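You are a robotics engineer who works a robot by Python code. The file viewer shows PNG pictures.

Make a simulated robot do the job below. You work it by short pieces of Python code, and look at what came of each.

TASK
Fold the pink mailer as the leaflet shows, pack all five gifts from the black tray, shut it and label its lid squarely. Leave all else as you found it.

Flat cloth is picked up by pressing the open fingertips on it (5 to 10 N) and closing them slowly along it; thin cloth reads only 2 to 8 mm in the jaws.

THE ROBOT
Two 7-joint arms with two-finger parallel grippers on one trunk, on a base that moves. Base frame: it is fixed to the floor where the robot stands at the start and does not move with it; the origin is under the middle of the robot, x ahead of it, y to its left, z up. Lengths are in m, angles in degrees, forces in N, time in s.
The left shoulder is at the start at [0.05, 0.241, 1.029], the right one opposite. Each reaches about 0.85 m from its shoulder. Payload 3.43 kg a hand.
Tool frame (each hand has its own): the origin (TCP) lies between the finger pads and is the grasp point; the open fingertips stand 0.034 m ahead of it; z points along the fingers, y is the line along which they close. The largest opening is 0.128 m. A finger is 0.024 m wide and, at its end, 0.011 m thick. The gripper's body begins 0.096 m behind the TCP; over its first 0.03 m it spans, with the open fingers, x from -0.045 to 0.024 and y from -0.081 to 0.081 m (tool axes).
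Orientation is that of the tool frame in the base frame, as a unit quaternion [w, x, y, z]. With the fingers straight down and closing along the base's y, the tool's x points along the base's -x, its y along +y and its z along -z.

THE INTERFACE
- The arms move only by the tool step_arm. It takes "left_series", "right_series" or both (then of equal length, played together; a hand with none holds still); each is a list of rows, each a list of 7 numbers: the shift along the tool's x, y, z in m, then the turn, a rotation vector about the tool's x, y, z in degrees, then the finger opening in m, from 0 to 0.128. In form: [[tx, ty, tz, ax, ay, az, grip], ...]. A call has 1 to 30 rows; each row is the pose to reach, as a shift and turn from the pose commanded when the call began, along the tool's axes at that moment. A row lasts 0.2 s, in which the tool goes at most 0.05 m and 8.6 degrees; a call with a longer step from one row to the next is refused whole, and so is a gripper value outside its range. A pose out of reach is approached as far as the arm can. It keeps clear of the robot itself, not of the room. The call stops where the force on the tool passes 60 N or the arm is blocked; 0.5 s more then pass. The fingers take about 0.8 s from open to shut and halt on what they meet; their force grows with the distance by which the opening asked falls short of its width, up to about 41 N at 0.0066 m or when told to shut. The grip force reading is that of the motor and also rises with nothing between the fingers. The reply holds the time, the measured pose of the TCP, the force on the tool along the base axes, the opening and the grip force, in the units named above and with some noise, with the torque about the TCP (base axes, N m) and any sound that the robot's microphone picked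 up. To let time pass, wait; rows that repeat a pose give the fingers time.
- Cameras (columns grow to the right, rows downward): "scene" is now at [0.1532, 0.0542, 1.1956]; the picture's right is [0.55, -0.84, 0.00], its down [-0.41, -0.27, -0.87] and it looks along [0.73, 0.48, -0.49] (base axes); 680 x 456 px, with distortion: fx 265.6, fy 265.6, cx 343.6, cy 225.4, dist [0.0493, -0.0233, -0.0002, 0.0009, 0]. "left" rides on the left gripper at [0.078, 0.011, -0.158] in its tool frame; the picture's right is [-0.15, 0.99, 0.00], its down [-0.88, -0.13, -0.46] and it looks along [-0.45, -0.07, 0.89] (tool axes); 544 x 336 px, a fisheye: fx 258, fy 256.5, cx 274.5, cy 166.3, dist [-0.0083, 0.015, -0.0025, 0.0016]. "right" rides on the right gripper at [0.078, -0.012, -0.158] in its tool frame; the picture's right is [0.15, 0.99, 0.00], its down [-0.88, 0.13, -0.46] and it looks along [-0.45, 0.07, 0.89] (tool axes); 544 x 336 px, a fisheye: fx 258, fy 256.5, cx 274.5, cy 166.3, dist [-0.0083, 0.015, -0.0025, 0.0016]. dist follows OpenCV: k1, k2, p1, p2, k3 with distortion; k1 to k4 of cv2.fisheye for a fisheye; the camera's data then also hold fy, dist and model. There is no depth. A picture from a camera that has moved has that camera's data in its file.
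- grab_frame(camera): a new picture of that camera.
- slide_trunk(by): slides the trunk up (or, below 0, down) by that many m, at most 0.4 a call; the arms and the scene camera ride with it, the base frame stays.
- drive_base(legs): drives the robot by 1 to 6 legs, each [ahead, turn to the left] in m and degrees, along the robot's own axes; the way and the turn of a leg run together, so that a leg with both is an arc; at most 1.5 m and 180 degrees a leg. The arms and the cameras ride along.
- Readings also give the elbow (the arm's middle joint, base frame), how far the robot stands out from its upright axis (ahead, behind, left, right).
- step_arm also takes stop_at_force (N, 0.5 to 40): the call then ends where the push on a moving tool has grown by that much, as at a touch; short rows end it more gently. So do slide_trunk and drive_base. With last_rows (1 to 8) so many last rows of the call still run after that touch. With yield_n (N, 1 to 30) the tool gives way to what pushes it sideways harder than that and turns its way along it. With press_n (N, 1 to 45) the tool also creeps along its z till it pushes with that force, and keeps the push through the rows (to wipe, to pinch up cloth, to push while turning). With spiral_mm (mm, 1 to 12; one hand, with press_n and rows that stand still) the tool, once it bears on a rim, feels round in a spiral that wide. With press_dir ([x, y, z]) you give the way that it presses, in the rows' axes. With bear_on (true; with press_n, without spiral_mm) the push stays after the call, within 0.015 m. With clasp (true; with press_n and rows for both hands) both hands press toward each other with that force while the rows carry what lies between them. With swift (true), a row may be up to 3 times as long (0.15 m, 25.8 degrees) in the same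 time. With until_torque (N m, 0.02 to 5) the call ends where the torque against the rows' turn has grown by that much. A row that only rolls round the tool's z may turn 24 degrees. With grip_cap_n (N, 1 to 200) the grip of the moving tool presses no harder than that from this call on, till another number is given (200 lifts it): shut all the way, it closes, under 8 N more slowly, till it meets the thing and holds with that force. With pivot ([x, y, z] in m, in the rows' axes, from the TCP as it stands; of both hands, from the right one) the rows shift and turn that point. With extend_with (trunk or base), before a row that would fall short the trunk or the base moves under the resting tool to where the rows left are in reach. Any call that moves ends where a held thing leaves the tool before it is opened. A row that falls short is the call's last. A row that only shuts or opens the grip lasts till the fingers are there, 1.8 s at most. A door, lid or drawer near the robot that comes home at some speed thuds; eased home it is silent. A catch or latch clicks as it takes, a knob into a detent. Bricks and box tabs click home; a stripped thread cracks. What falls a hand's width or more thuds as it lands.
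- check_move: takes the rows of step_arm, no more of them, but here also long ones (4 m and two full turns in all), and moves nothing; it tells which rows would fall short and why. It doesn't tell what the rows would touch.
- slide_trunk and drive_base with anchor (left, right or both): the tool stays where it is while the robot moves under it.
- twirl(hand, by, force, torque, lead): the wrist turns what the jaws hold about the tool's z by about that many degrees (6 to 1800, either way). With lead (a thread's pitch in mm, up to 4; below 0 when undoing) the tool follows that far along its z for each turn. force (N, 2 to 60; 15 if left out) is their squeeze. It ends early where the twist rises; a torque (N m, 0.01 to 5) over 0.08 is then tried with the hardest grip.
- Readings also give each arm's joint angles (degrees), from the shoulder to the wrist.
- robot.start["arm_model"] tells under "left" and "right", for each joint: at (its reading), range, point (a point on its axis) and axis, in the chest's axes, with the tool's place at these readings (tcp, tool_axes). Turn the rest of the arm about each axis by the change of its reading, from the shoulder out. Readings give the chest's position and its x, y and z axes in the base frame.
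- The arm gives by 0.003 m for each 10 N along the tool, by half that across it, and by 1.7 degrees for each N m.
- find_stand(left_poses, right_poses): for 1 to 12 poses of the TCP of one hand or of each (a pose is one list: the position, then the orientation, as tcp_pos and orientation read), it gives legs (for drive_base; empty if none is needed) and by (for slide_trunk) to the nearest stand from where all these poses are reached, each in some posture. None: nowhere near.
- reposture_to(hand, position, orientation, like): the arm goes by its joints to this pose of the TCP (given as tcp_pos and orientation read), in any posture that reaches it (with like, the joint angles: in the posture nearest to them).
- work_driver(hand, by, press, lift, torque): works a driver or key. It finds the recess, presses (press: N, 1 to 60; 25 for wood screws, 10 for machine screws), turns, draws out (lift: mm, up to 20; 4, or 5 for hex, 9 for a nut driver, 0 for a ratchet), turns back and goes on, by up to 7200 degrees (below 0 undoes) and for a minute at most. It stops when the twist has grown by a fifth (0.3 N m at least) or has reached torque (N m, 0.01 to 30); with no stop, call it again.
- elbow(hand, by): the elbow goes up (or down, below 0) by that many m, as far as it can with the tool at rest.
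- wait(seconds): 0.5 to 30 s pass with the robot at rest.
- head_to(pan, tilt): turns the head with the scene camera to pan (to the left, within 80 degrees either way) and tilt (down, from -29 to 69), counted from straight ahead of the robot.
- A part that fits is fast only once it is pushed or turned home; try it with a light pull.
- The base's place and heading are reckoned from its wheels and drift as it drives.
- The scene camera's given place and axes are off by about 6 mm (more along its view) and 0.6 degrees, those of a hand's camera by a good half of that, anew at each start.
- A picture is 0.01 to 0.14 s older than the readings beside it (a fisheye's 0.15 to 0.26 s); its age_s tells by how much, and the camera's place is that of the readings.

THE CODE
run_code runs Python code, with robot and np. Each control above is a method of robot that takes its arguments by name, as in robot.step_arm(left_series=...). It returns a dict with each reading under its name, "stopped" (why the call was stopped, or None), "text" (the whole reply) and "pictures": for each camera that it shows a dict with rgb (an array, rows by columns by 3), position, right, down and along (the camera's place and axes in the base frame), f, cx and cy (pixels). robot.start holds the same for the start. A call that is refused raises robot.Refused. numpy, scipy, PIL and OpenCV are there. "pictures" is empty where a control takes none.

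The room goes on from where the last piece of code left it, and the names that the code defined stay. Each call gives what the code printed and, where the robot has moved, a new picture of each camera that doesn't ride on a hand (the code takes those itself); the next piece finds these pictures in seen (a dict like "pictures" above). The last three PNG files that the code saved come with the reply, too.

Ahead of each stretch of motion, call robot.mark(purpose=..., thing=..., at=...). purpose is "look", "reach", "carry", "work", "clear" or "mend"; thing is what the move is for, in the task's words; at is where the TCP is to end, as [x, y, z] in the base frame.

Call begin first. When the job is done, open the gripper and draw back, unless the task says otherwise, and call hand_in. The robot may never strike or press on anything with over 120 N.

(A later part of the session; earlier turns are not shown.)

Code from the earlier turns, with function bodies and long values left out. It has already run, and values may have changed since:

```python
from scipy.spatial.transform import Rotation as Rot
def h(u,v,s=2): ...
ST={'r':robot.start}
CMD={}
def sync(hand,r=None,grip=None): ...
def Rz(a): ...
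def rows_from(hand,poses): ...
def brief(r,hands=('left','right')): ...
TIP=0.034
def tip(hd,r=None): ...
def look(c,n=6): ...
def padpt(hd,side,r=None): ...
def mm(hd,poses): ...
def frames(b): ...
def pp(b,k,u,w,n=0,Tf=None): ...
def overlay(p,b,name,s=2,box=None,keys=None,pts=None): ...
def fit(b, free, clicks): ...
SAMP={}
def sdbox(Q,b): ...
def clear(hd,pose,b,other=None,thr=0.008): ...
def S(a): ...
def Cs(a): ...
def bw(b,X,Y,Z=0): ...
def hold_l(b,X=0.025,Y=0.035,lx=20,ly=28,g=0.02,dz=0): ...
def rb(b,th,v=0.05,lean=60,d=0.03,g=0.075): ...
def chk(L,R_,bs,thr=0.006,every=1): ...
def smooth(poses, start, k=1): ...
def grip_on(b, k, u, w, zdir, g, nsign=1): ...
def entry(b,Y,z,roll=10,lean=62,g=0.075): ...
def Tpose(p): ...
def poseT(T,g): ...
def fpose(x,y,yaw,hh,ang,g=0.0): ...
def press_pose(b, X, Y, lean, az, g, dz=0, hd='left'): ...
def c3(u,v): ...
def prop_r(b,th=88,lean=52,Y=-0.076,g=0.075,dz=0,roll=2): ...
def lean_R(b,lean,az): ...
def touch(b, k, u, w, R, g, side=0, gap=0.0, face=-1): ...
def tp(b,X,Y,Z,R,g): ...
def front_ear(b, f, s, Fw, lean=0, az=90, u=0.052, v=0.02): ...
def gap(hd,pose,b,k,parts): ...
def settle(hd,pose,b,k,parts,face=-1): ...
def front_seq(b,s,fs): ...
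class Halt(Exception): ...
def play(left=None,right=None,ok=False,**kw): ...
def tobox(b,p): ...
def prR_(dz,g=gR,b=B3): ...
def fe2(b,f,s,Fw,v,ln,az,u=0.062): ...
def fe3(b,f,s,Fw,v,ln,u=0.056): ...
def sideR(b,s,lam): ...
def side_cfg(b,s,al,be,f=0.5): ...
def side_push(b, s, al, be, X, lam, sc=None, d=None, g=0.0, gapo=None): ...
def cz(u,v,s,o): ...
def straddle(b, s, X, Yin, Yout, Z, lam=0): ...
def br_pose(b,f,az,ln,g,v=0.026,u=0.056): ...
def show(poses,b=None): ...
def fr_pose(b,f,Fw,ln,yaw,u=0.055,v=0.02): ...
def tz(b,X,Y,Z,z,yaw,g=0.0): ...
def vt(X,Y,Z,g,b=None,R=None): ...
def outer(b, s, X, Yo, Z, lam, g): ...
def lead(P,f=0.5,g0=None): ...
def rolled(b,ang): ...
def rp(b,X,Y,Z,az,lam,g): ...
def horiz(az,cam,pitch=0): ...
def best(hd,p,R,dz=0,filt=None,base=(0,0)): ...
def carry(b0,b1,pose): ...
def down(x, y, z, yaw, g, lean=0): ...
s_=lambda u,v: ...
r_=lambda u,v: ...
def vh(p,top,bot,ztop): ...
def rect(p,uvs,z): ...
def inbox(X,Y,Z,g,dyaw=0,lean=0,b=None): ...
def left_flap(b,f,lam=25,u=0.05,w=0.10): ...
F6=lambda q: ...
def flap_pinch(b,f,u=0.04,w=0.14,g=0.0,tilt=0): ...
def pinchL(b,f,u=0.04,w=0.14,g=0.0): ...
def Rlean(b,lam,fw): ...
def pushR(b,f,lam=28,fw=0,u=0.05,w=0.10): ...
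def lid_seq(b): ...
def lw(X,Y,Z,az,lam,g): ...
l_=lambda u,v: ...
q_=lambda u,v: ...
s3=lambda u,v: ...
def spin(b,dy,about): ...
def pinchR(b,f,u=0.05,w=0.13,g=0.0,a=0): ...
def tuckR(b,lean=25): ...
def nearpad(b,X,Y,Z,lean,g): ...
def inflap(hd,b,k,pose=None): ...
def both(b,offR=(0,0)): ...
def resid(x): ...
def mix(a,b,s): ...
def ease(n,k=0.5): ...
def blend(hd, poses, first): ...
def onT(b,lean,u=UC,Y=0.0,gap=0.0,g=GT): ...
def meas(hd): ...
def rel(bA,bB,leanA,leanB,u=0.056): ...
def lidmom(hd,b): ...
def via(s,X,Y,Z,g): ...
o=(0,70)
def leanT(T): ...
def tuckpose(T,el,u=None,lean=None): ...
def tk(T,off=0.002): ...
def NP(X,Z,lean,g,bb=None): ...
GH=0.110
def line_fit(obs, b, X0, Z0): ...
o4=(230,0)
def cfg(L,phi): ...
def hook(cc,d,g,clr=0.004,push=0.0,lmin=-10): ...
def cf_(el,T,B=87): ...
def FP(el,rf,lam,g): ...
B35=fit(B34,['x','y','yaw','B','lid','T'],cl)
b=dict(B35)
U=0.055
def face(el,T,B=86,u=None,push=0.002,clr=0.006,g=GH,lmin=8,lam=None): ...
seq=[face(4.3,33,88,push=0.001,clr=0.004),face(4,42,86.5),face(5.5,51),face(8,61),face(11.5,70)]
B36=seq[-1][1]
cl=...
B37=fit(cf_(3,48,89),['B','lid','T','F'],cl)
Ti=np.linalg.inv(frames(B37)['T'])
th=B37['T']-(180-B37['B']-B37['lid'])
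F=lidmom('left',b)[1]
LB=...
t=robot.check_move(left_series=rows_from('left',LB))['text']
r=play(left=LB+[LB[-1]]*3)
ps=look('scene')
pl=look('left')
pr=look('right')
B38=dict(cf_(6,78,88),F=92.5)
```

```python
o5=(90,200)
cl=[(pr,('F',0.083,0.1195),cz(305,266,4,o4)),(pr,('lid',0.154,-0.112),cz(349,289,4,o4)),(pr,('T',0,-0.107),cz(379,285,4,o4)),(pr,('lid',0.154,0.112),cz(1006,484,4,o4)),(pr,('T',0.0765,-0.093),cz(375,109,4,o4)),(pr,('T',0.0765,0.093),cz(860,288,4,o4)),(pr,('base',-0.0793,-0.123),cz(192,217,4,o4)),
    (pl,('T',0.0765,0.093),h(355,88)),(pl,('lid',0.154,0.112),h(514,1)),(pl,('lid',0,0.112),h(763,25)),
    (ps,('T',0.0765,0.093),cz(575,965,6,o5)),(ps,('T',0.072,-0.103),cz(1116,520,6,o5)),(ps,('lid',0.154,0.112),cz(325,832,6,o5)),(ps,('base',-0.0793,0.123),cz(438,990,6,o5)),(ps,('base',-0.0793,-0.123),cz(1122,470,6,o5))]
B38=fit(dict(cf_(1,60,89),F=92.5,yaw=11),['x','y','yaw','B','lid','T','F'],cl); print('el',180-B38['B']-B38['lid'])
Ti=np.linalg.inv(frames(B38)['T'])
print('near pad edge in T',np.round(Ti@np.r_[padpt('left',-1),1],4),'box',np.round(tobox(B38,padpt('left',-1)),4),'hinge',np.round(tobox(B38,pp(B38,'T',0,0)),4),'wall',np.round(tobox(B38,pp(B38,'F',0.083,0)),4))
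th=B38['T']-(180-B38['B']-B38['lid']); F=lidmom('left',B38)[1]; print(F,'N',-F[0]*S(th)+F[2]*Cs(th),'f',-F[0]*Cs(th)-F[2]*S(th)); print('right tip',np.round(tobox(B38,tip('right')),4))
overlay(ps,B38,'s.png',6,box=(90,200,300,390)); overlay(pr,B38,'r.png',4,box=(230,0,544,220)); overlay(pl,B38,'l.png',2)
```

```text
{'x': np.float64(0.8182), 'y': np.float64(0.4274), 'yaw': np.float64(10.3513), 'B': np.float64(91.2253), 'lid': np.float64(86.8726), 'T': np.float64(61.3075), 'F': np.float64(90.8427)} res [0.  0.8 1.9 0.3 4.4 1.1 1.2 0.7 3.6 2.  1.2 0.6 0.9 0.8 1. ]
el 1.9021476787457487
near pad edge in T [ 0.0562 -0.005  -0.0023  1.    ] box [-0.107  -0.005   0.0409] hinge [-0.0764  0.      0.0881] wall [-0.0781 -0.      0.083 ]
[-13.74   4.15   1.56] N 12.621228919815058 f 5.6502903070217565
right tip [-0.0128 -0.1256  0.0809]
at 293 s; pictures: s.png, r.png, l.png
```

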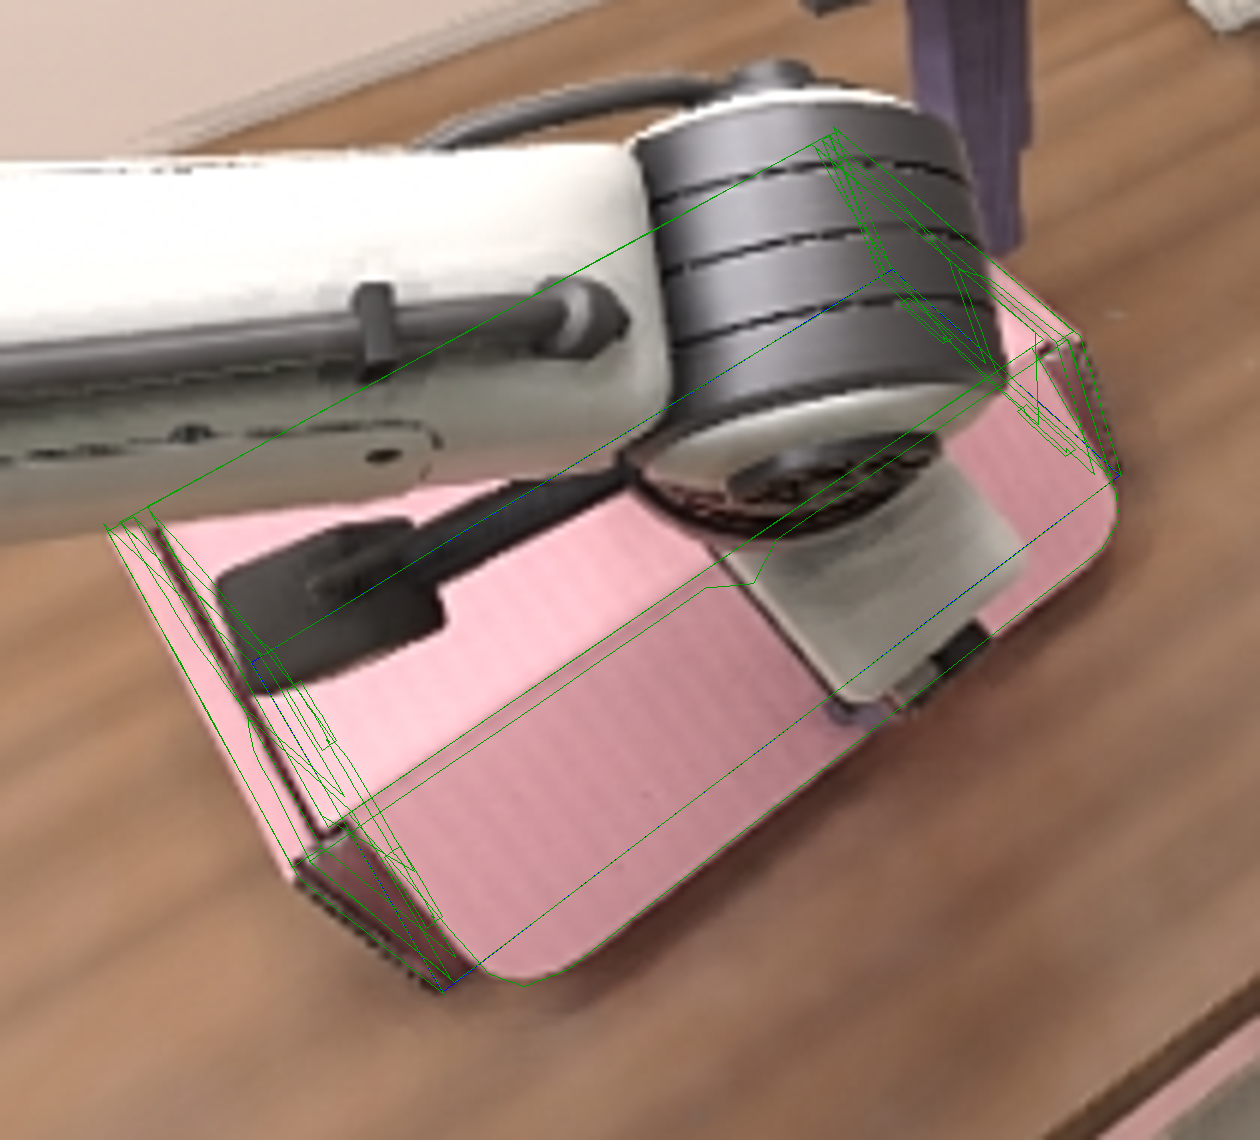

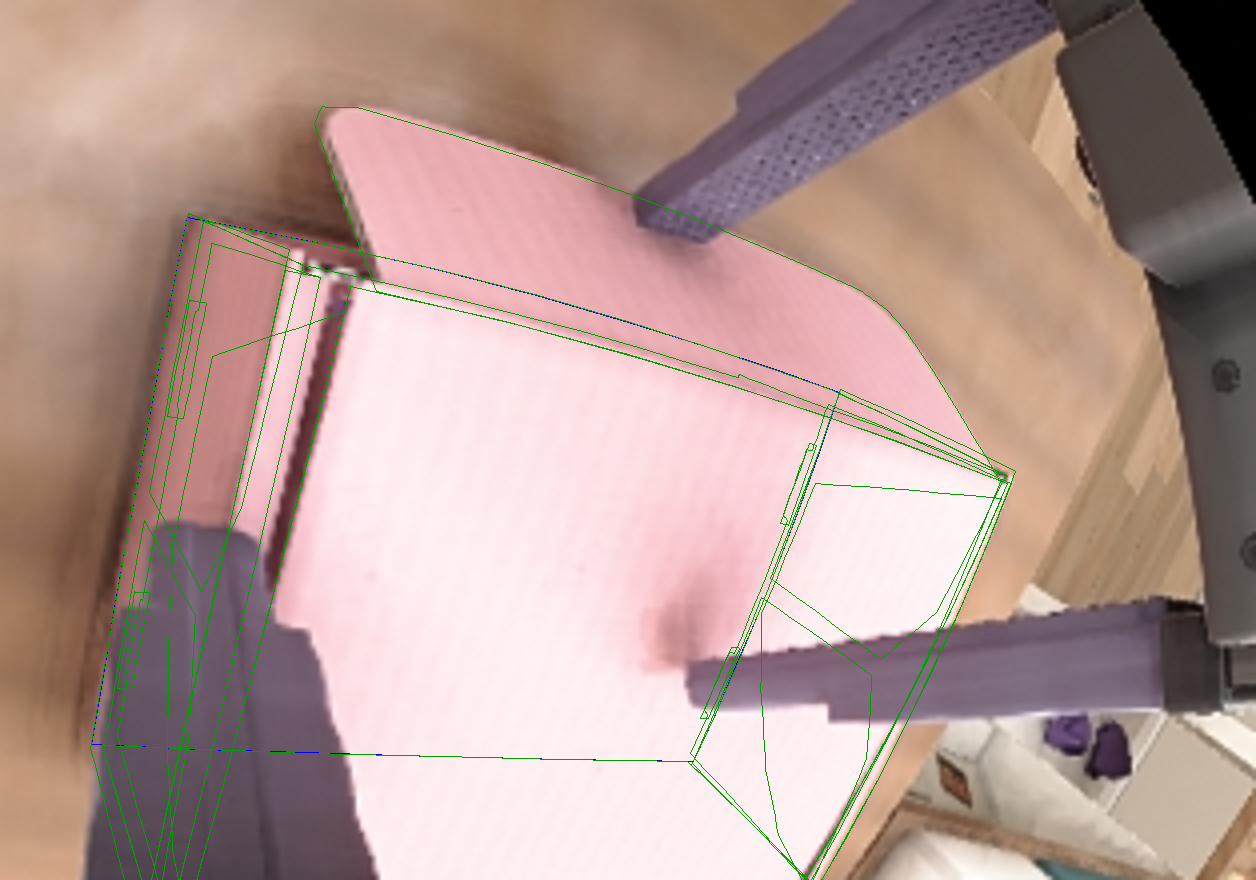

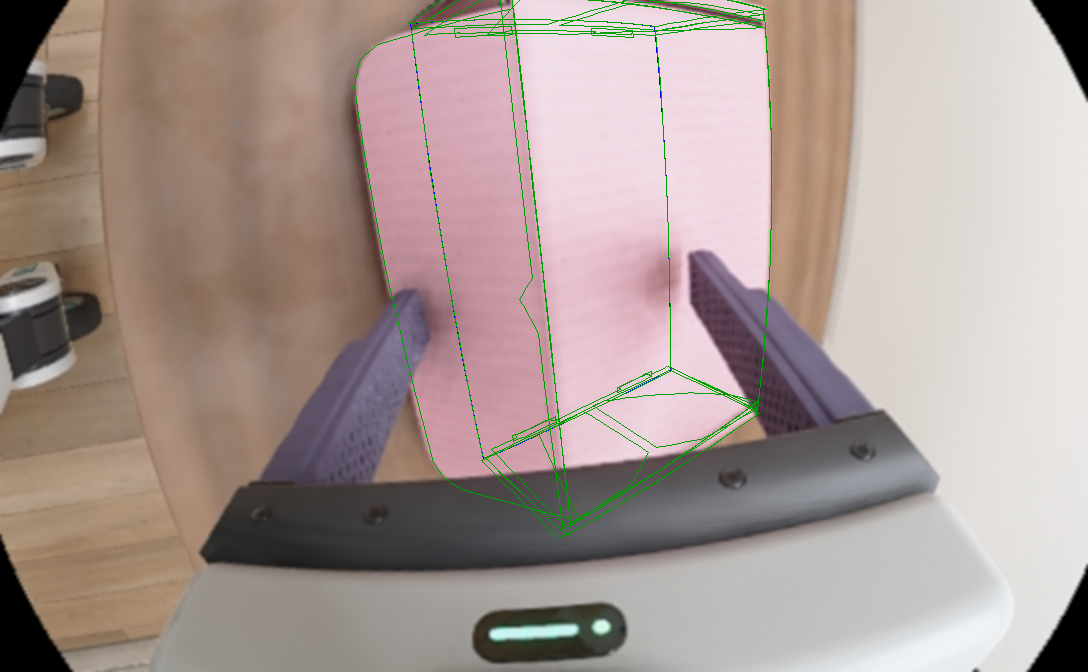

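```python
b=dict(B38); sync('left',ST['r'],grip=GH); c=tuple(CMD['left'])
m0=tobox(b,padpt('left',-1)); Rb=Rz(b['yaw'])
def mv(dX,dY,dZ,dlam=0,dyaw=0):
    # shift the near pad edge and turn about it
    P0=c[0]+c[1]@np.array([0,-GH/2,TIP]); R=Rz(dyaw)@Rot.from_rotvec(Rb@np.array([0,-np.radians(dlam),0])).as_matrix()@c[1]
    return (P0+Rb@np.array([dX,dY,dZ])-R@np.array([0,-GH/2,TIP]),R,GH)
zb=Rb.T@c[1][:,2]; print('lean',np.degrees(np.arctan2(zb[0],-zb[2])))
LB=[mv(0.002,0.002,0.0055,-1,-2),mv(0.005,0.002,0.012,-3,-4)]
zb=Rb.T@LB[-1][1][:,2]; print('lean',np.degrees(np.arctan2(zb[0],-zb[2])),np.round(Rb.T@LB[-1][1][:,0],2))
robot.mark(purpose='work',thing='tuck flap of the pink mailer',at=[float(v) for v in LB[-1][0]])
r=play(left=LB+[LB[-1]]*3); brief(r,('right',)); print(lidmom('left',b))
ps=look('scene'); pl=look('left'); pr=look('right')
B39=dict(cf_(6,66,89))
print('near',np.round(tobox(b,padpt('left',-1)),4),'far',np.round(tobox(b,padpt('left',1)),4))
overlay(ps,B39,'s.png',6,box=(90,200,300,390),keys=('T','lid')); overlay(pl,B39,'l.png',2,keys=('T','lid')); overlay(pr,B39,'r.png',4,box=(230,0,544,220),keys=('T','lid','F'))
```

```text
lean 33.87582079903017
lean 30.962020003243307 [0.01 1.   0.01]
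  left pos [0.7521 0.4111 0.9623] F [-7.8, -1.4, 0.6] T [-0.07, 0.42, -0.05] w 0.1109 ff 3.3 err [3.9 0.5 0.2] 1.3
  > left_mean force: [-7.48, -1.6, 0.28]
  > right_mean force: [4.51, -4.84, 26.63]
  > right_still pressing with: 26
  > left joints allow a turn about the tool's z of: [190.0, -210.0]
  > stops so far: 1, the hardest at 63 N
  right pos [0.8294 0.2946 0.9655] F [5.1, -4.7, 26.3] T [0.11, 0.2, -0.33] w 0.0 ff 18.1 err [ 3.7 -2.3 -0.2] 1.6
  > left_mean force: [-7.48, -1.6, 0.28]
  > right_mean force: [4.51, -4.84, 26.63]
  > right_still pressing with: 26
  > left joints allow a turn about the tool's z of: [190.0, -210.0]
  > stops so far: 1, the hardest at 63 N
(0.254, array([-7.65, -0.23,  0.28]))
near [-0.097  -0.004   0.0526] far [-0.003  -0.0042  0.1114]
at 294 s; pictures: scene, s.png, l.png, r.png
```

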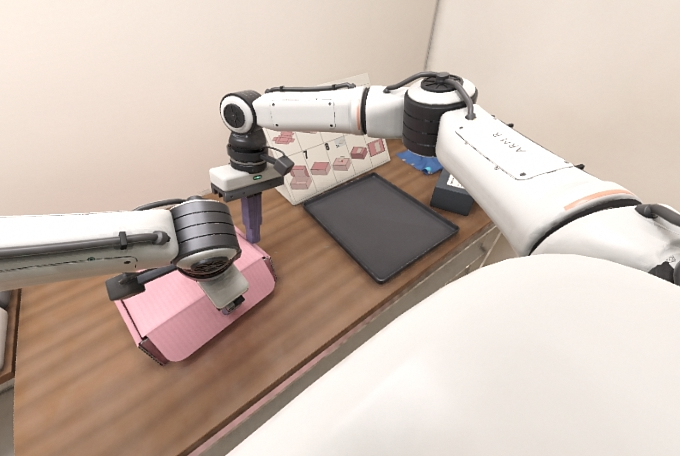

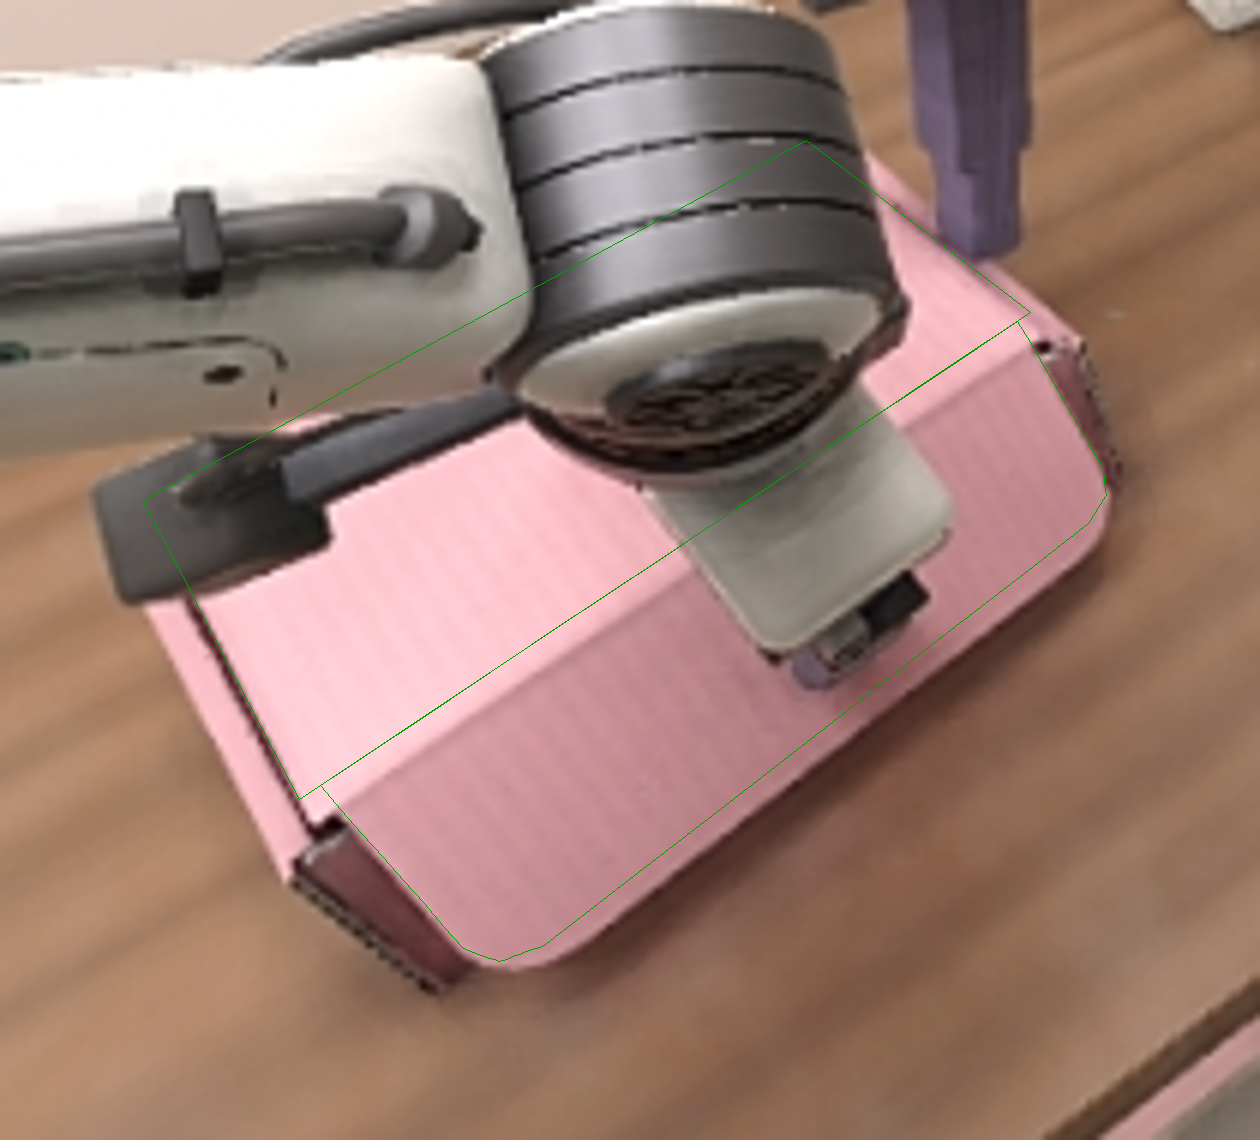

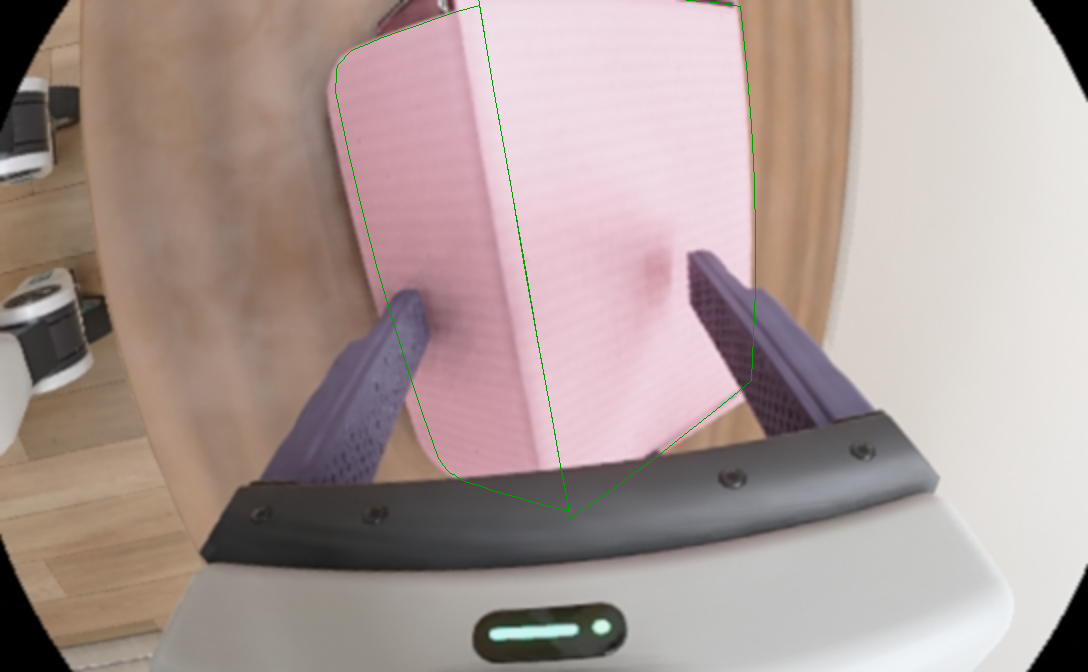

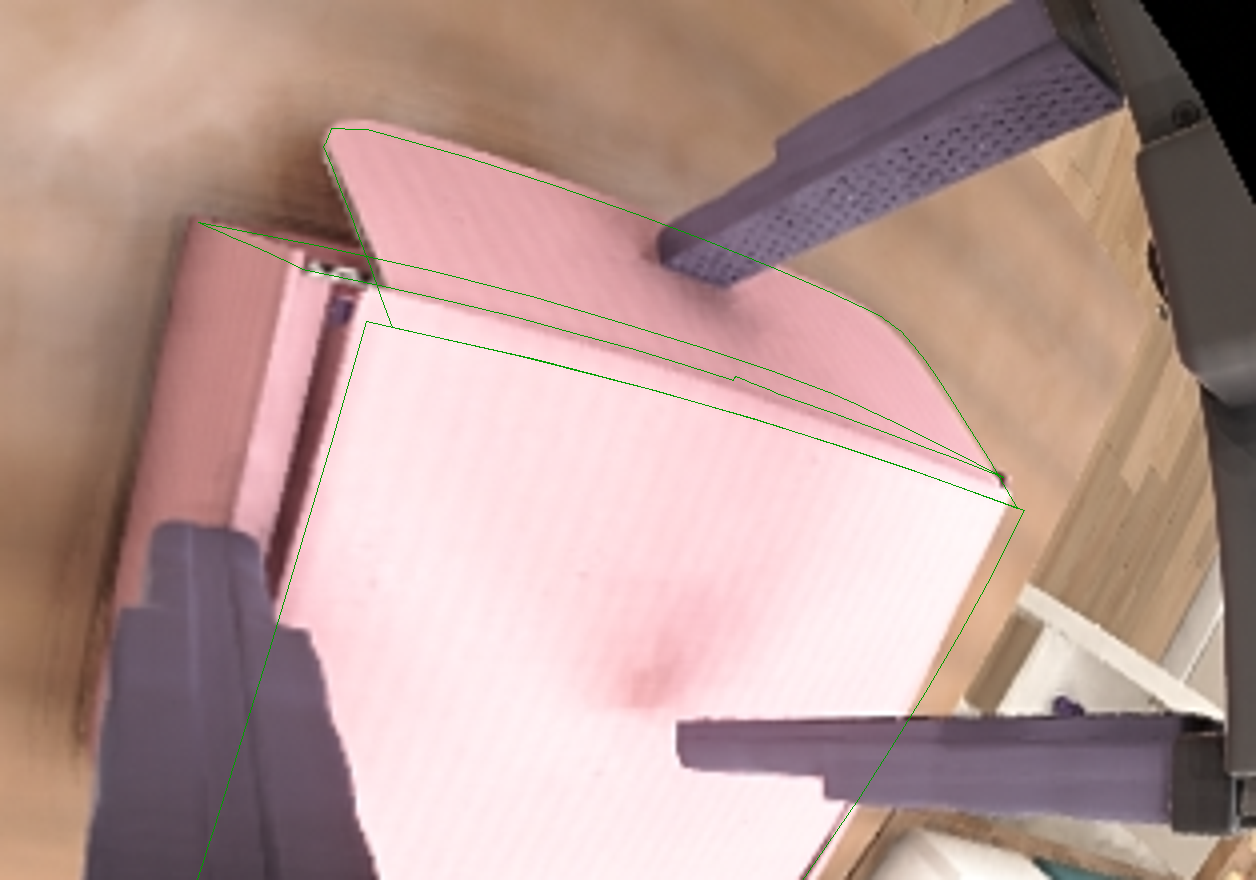

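```python
cl=[(pr,('F',0.083,0.1195),cz(305,268,4,o4)),(pr,('lid',0.154,-0.112),cz(355,296,4,o4)),(pr,('T',0,-0.107),cz(384,290,4,o4)),(pr,('lid',0.154,0.112),cz(1012,492,4,o4)),(pr,('T',0.0765,-0.093),cz(372,121,4,o4)),(pr,('T',0.0765,0.093),cz(858,302,4,o4)),(pr,('base',-0.0793,-0.123),cz(192,217,4,o4)),
    (pl,('T',0.0765,0.093),h(328,92)),(pl,('lid',0.154,0.112),h(455,3)),
    (ps,('T',0.0765,0.093),cz(565,955,6,o5)),(ps,('T',0.072,-0.103),cz(1108,520,6,o5)),(ps,('lid',0.154,0.112),cz(314,823,6,o5)),(ps,('base',-0.0793,0.123),cz(438,990,6,o5)),(ps,('base',-0.0793,-0.123),cz(1122,470,6,o5))]
B39=fit(B38,['x','y','yaw','B','lid','T','F'],cl); print('el',180-B39['B']-B39['lid'])
Ti=np.linalg.inv(frames(B39)['T'])
print('near pad edge in T',np.round(Ti@np.r_[padpt('left',-1),1],4),'box',np.round(tobox(B39,padpt('left',-1)),4),'hinge',np.round(tobox(B39,pp(B39,'T',0,0)),4))
b=dict(B39); YT=-0.004; sync('left',ST['r'],grip=GH)
U=0.044
test=[NP(-0.097,0.0526,l_,GH) for l_ in (38,46,54,62)]
for el,T in ((6,69),(11,75),(18,82),(25,88),(31,95),(33,101),(33,106),(28,106),(23,106)):
    q,cc,lam,P_=face(el,T,87,push=0,lam=min(T-el,64)); test.append(q); print(el,T,np.round(P_*1000,1),lam,clear('left',q,cc,meas('right'),0.008))
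print(robot.check_move(left_series=rows_from('left',test))['text']); print(mm('left',test))
print(ST['r']['left_joint angles'],best('left',test[3][0],test[3][1],0,lambda q:q[1]<90 and q[5]<0))
```

```text
{'x': np.float64(0.8181), 'y': np.float64(0.4276), 'yaw': np.float64(10.0576), 'B': np.float64(91.3976), 'lid': np.float64(85.6553), 'T': np.float64(64.8707), 'F': np.float64(91.1491)} res [0.2 2.  1.  0.8 3.6 0.6 1.1 0.7 3.3 1.7 1.1 0.9 0.6 1.3]
el 2.947093485694623
near pad edge in T [ 0.0434 -0.0046  0.0001  1.    ] box [-0.0969 -0.0046  0.0526] hinge [-0.0765 -0.      0.0909]
6 69 [-90.8  60.5] 63 {'f-1/T': -0.0}
11 75 [-88.2  73.4] 64 {'f-1/T': -0.0}
18 82 [-83.5  91.6] 64 {'f-1/F': 7.5, 'f-1/T': 0.0}
25 88 [-77.2 109.4] 63 {'f-1/T': -0.0}
31 95 [-69.  123.3] 64 {'f-1/T': -0.0}
33 101 [-63.4 126.5] 64 {'f-1/T': 0.0}
33 106 [-59.8 125.1] 64 {'f-1/T': 0.0}
28 106 [-62.9 112.5] 64 {'f-1/T': 0.0}
23 106 [-65.   99.6] 64 {'f-1/F': 8.0, 'f-1/T': 0.0}
every row is in reach
[25, 21, 16, 14, 14, 13, 11, 13, 14, 15, 15, 15, 14]
[105.0, -1.0, -114.3, 95.1, 71.6, -73.9, 21.1] (14, array([  24.,   -7.,  -65.,  106.,  -41., -101.,  -30.]))
at 294 s; pictures: scene
```

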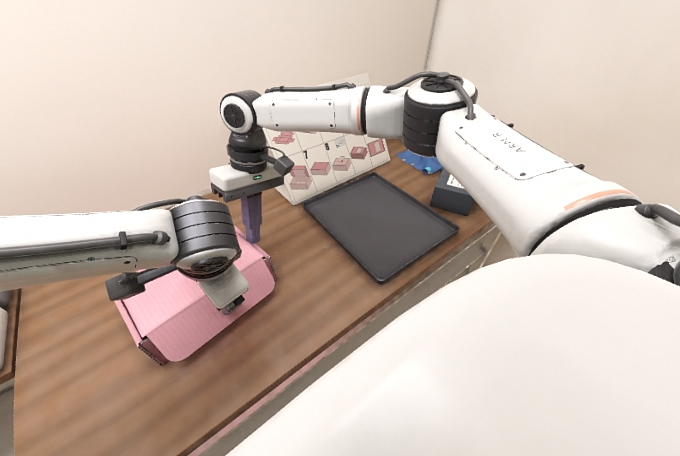

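```python
c=tuple(CMD['left']); Rb=Rz(b['yaw'])
zb=Rb.T@c[1][:,2]; l0=np.degrees(np.arctan2(zb[0],-zb[2])); print(l0)
d=62.5-l0
LB=[mv(0,0,0,d*s_) for s_ in (0.25,0.5,0.75,1.0)]
robot.mark(purpose='work',thing='tuck flap of the pink mailer',at=[float(v) for v in LB[-1][0]])
r=play(left=LB+[LB[-1]]*3); brief(r,('right',)); print(lidmom('left',b))
ps=look('scene'); pl=look('left'); pr=look('right')
print('near',np.round(tobox(b,padpt('left',-1)),4),r['left_joint angles'],r['left_elbow'])
zb=Rb.T@meas('left')[1][:,2]; print(np.degrees(np.arctan2(zb[0],-zb[2])))
overlay(pl,B39,'l.png',2,keys=('T','lid')); overlay(pr,B39,'r.png',4,box=(230,0,544,220),keys=('T','lid','F'))
```

```text
32.000519559597834
  left pos [0.7194 0.4045 0.97  ] F [-6.3, -0.9, 0.3] T [-0.07, 0.36, -0.01] w 0.1099 ff 0.7 err [ 0.2 -0.8  1.2] 0.2
  > left_mean force: [-5.82, 0.29, 1.19]
  > right_mean force: [4.58, -4.98, 26.43]
  > right_still pressing with: 26
  > left joints allow a turn about the tool's z of: [20.0, -200.0]
  > stops so far: 1, the hardest at 63 N
  right pos [0.8294 0.2946 0.9655] F [4.6, -5.5, 26.9] T [0.16, 0.18, -0.32] w 0.0 ff 18.4 err [ 3.7 -2.3 -0.2] 1.5
  > left_mean force: [-5.82, 0.29, 1.19]
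  > right_mean force: [4.58, -4.98, 26.43]
  > right_still pressing with: 26
  > left joints allow a turn about the tool's z of: [20.0, -200.0]
  > stops so far: 1, the hardest at 63 N
(0.377, array([-5.68,  1.3 ,  1.19]))
near [-0.0963 -0.0053  0.0541] [101.4, -14.8, -124.0, 105.3, 45.7, -96.9, 49.9] [0.5997, 0.5907, 1.2647]
62.611193190614784
at 296 s; pictures: scene, l.png, r.png
```

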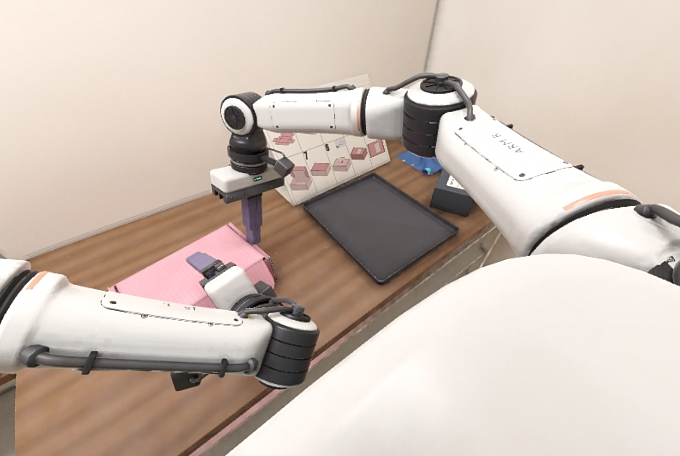

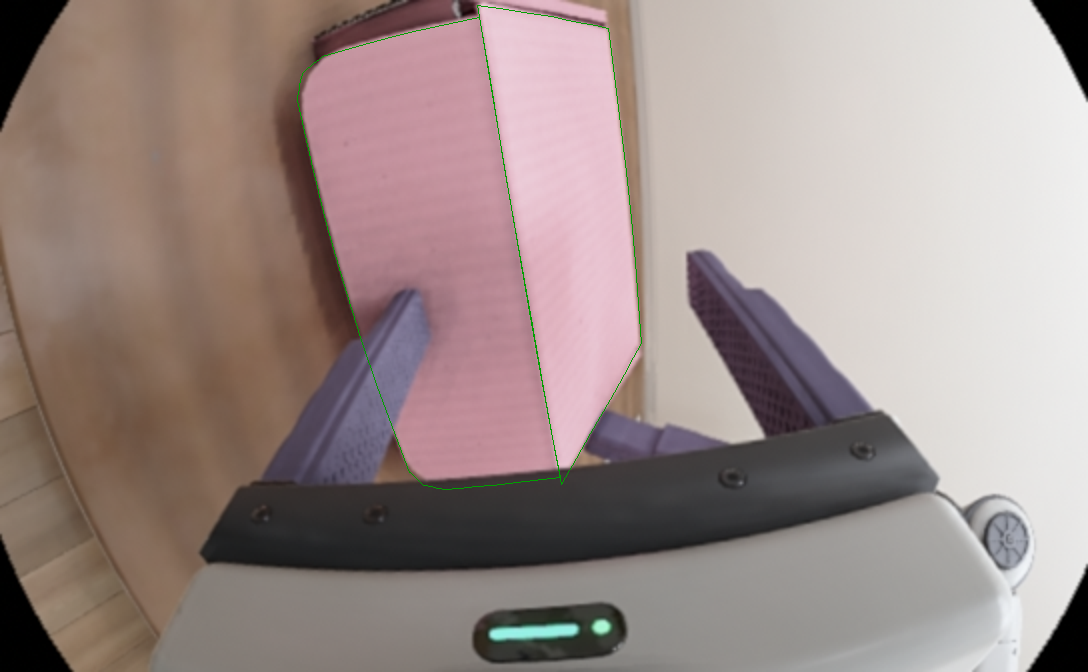

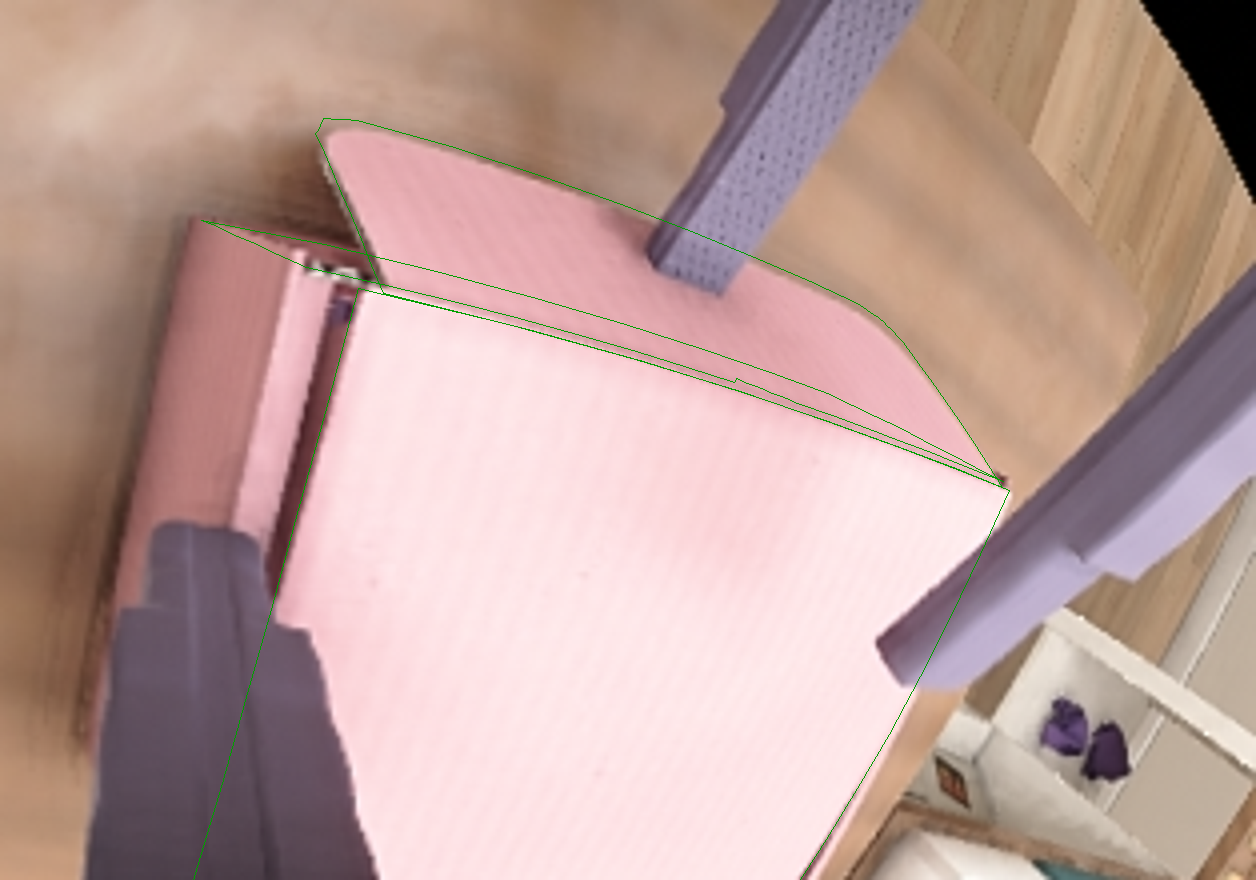

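```python
sync('left',ST['r'],grip=GH); YT=-0.005
LB=[NP(-0.093,0.059,63.5,GH),NP(-0.090,0.066,64,GH),NP(-0.088,0.074,64,GH)]
robot.mark(purpose='work',thing='tuck flap of the pink mailer',at=[float(v) for v in LB[-1][0]])
r=play(left=LB+[LB[-1]]*3); brief(r,('right',)); print(lidmom('left',b))
ps=look('scene'); pl=look('left'); pr=look('right')
print('near',np.round(tobox(b,padpt('left',-1)),4),r['left_joint angles'],r['left_elbow'])
B40=cf_(11,74,87)
overlay(pl,B40,'l.png',2,keys=('T','lid')); overlay(pr,B40,'r.png',4,box=(230,0,544,220),keys=('T','lid','F'))
```

```text
left pos [0.7257 0.4061 0.99  ] F [-4.6, -0.3, 0.1] T [-0.03, 0.39, -0.02] w 0.11 ff 1.6 err [-0.3 -0.   0.2] 0.2
  > left_mean force: [-4.97, -0.54, -0.41]
  > right_mean force: [3.88, -4.57, 26.88]
  > right_still pressing with: 26
  > left joints allow a turn about the tool's z of: [20.0, -200.0]
  > stops so far: 1, the hardest at 63 N
  right pos [0.8295 0.2946 0.9654] F [3.8, -4.5, 26.8] T [0.15, 0.18, -0.25] w 0.0 ff 18.1 err [ 3.8 -2.3 -0.3] 1.5
  > left_mean force: [-4.97, -0.54, -0.41]
  > right_mean force: [3.88, -4.57, 26.88]
  > right_still pressing with: 26
  > left joints allow a turn about the tool's z of: [20.0, -200.0]
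  > stops so far: 1, the hardest at 63 N
(0.042, array([-4.99,  0.34, -0.41]))
near [-0.0883 -0.0048  0.0742] [103.7, -13.7, -122.5, 106.5, 45.9, -97.5, 48.6] [0.6, 0.5938, 1.2734]
at 297 s; pictures: scene, l.png, r.png
```

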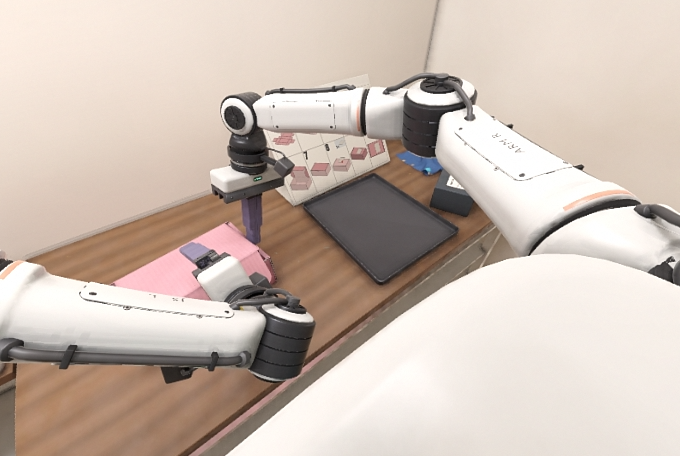

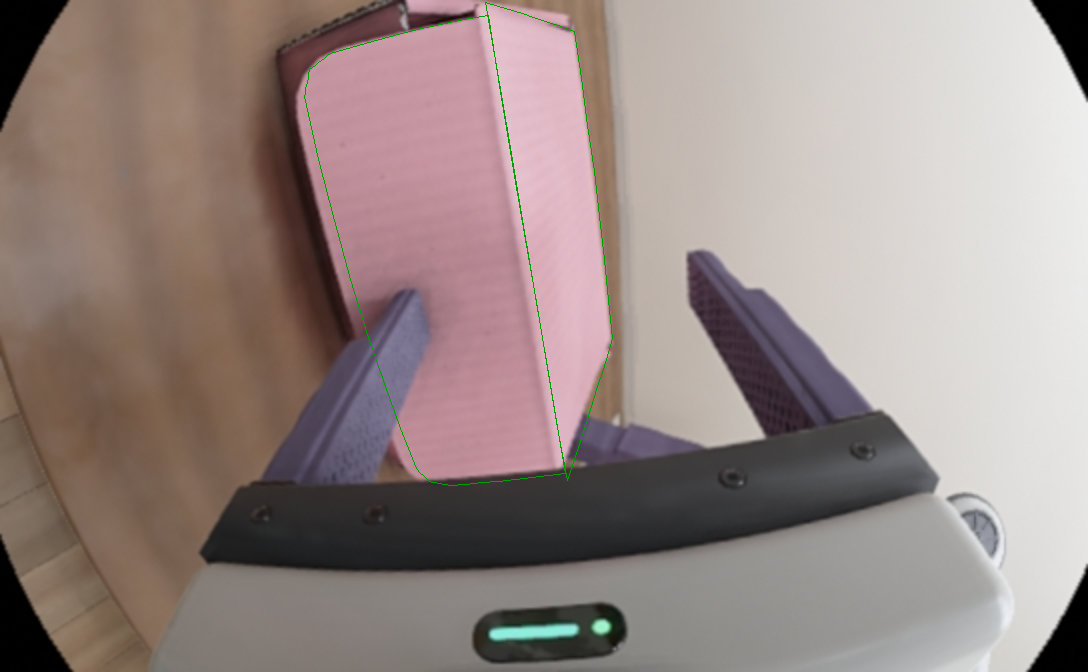

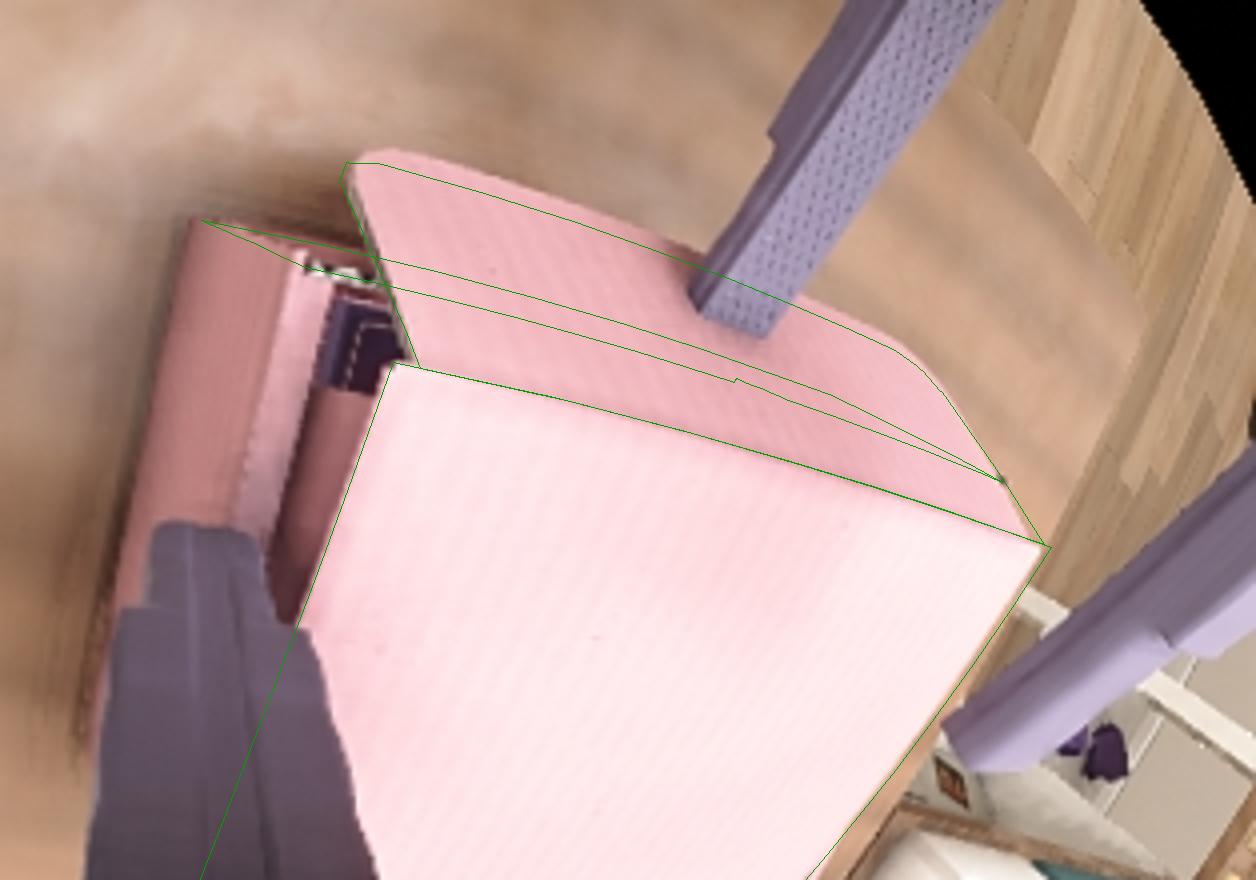

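```python
sync('left',ST['r'],grip=GH); U=0.042
seq=[face(el,T,86.5,push=0,lam=min(T-el+0.5,66)) for el,T in ((15,78),(20,84),(25,89),(29.5,93.5),(32.5,98),(33,103.5))]
for q,cc,lam,P_ in seq: print(lam,np.round(P_*1000,1),'edge',np.round(tobox(b,pp(cc,'T',0.0765,0))[[0,2]]*1000,1),'T-wall',round(np.min(np.linalg.norm((SAMP['T']@frames(cc)['T'].T)[:,:3]-pp(cc,'F',0.083,0.03,-0.0015),axis=1))*1000,1),clear('left',q,cc,meas('right'),0.008))
LB=[s_[0] for s_ in seq]
t=robot.check_move(left_series=rows_from('left',LB))['text']; print(t); assert 'every row' in t
robot.mark(purpose='work',thing='tuck flap of the pink mailer',at=[float(v) for v in LB[-1][0]])
r=play(left=LB+[LB[-1]]*3); brief(r,('right',)); print(lidmom('left',b))
ps=look('scene'); pl=look('left'); pr=look('right')
print('near',np.round(tobox(b,padpt('left',-1)),4),r['left_joint angles'],r['left_elbow'])
B41=seq[-1][1]
overlay(pl,B41,'l.png',2,keys=('T','lid','F')); overlay(pr,B41,'r.png',4,box=(230,0,544,220),keys=('T','lid','F'))
```

```text
63.5 [-84.8  86. ] edge [-99.1  54.5] T-wall 5.3 {'f-1/F': 6.2, 'f-1/T': -0.1}
64.5 [-80.1  98.4] edge [-93.9  66.8] T-wall 6.2 {'f-1/F': 7.6, 'f-1/T': -0.1}
64.5 [-75.  110.8] edge [-88.7  79.2] T-wall 7.1 {'f-1/T': -0.1}
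64.5 [-69.4 121.6] edge [-83.2  89.9] T-wall 8.0 {'f-1/T': -0.1}
66.0 [-64.3 128. ] edge [-77.2  96. ] T-wall 13.1 {'f-1/T': -0.1}
66 [-60.2 127.6] edge [-70.3  94.6] T-wall 14.6 {'f-1/T': 0.2}
every row is in reach
  left pos [0.7515 0.4109 1.044 ] F [-4.0, -1.1, 1.2] T [-0.14, 0.27, -0.05] w 0.1098 ff 0.1 err [0.4 0.3 0.8] 0.3
  > left_mean force: [-4.36, -1.46, 0.84]
  > right_mean force: [4.25, -4.65, 26.44]
  > right_still pressing with: 26
  > left joints allow a turn about the tool's z of: [50.0, -210.0]
  > stops so far: 1, the hardest at 63 N
  right pos [0.8295 0.2946 0.9654] F [3.8, -4.4, 27.8] T [0.13, 0.15, -0.21] w 0.0 ff 18.0 err [ 3.8 -2.3 -0.3] 1.3
  > left_mean force: [-4.36, -1.46, 0.84]
  > right_mean force: [4.25, -4.65, 26.44]
  > right_still pressing with: 26
  > left joints allow a turn about the tool's z of: [50.0, -210.0]
  > stops so far: 1, the hardest at 63 N
(-0.085, array([-4.55, -0.68,  0.84]))
near [-0.0595 -0.0049  0.1286] [109.3, -9.4, -118.5, 107.3, 46.8, -96.6, 43.1] [0.5958, 0.616, 1.3061]
at 299 s; pictures: scene, l.png, r.png
```

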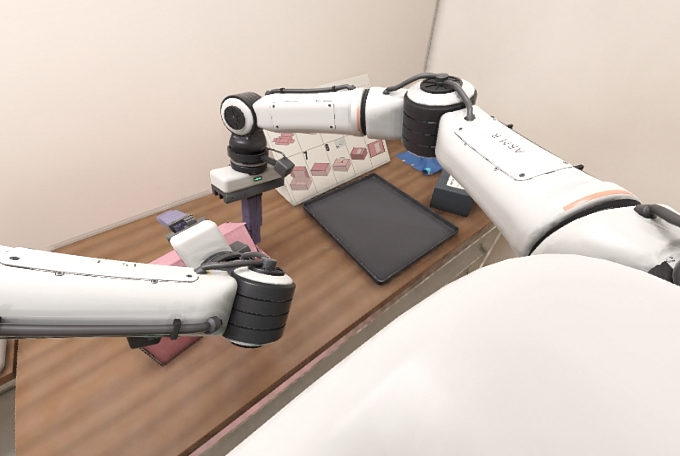

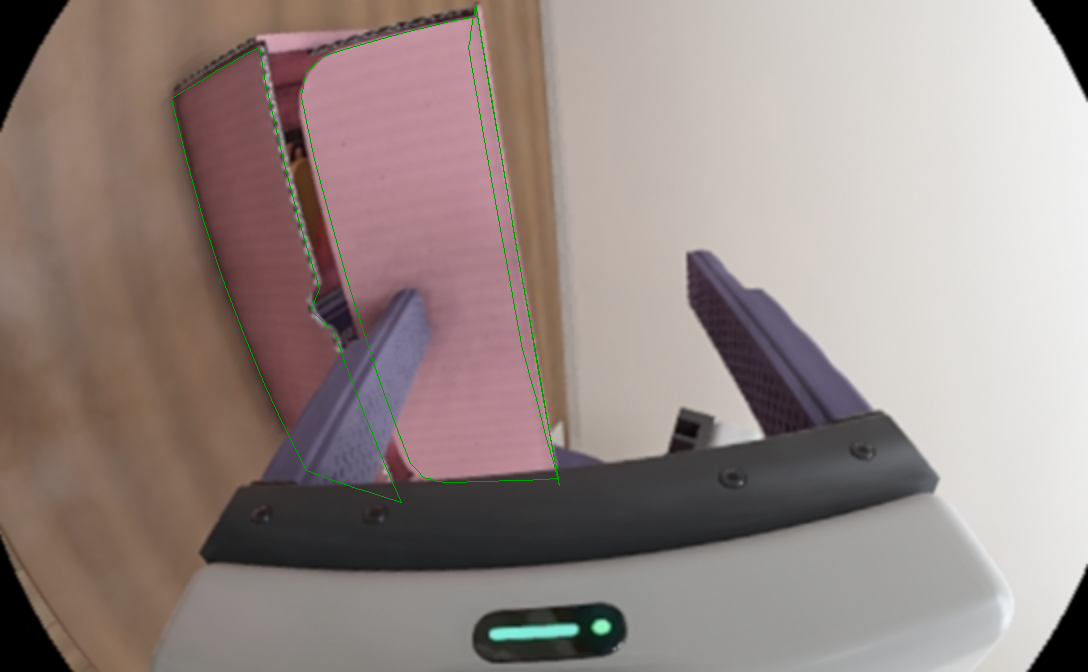

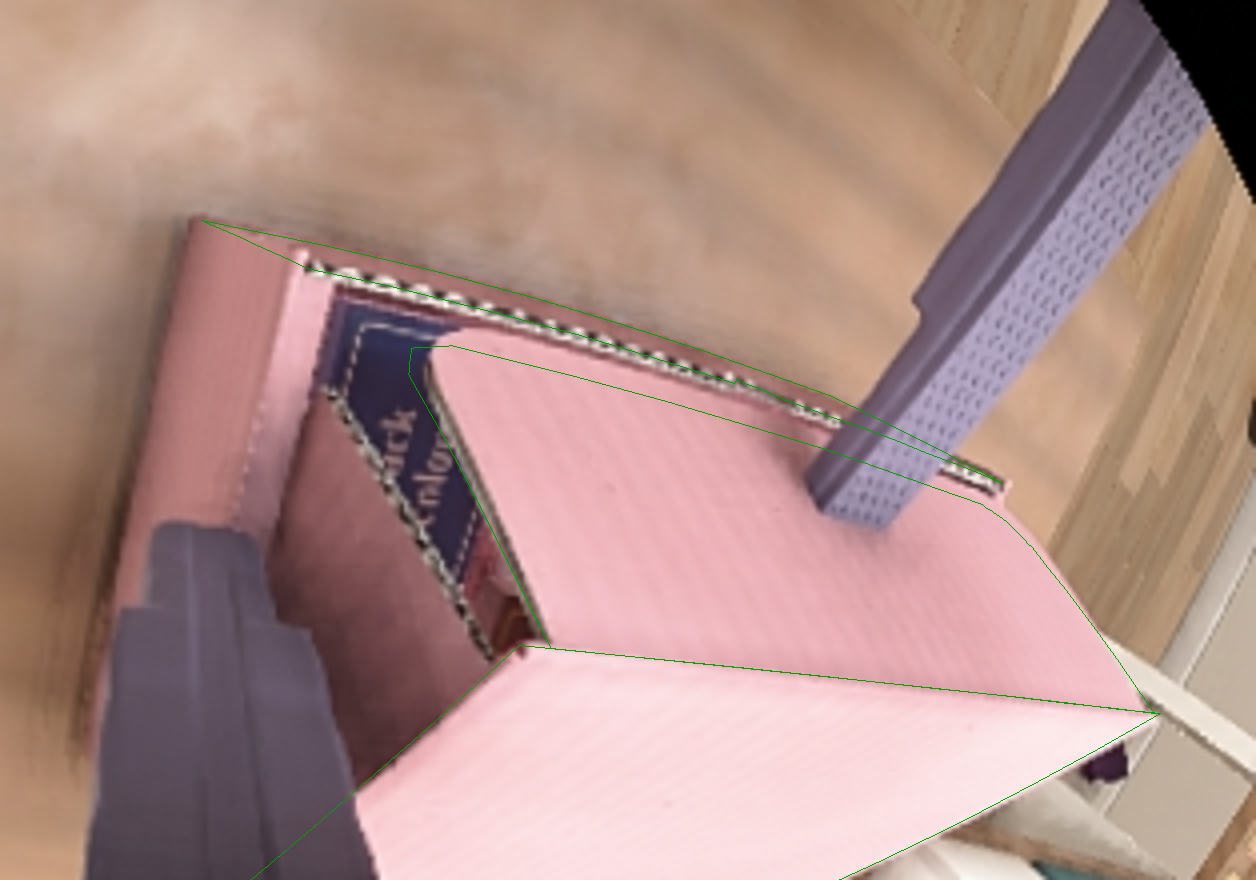

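```python
overlay(pl,None,'l.png',8,box=(120,10,200,180)); overlay(pr,None,'r.png',8,box=(300,55,460,135))
```

```text
at 299 s; pictures: l.png, r.png
```

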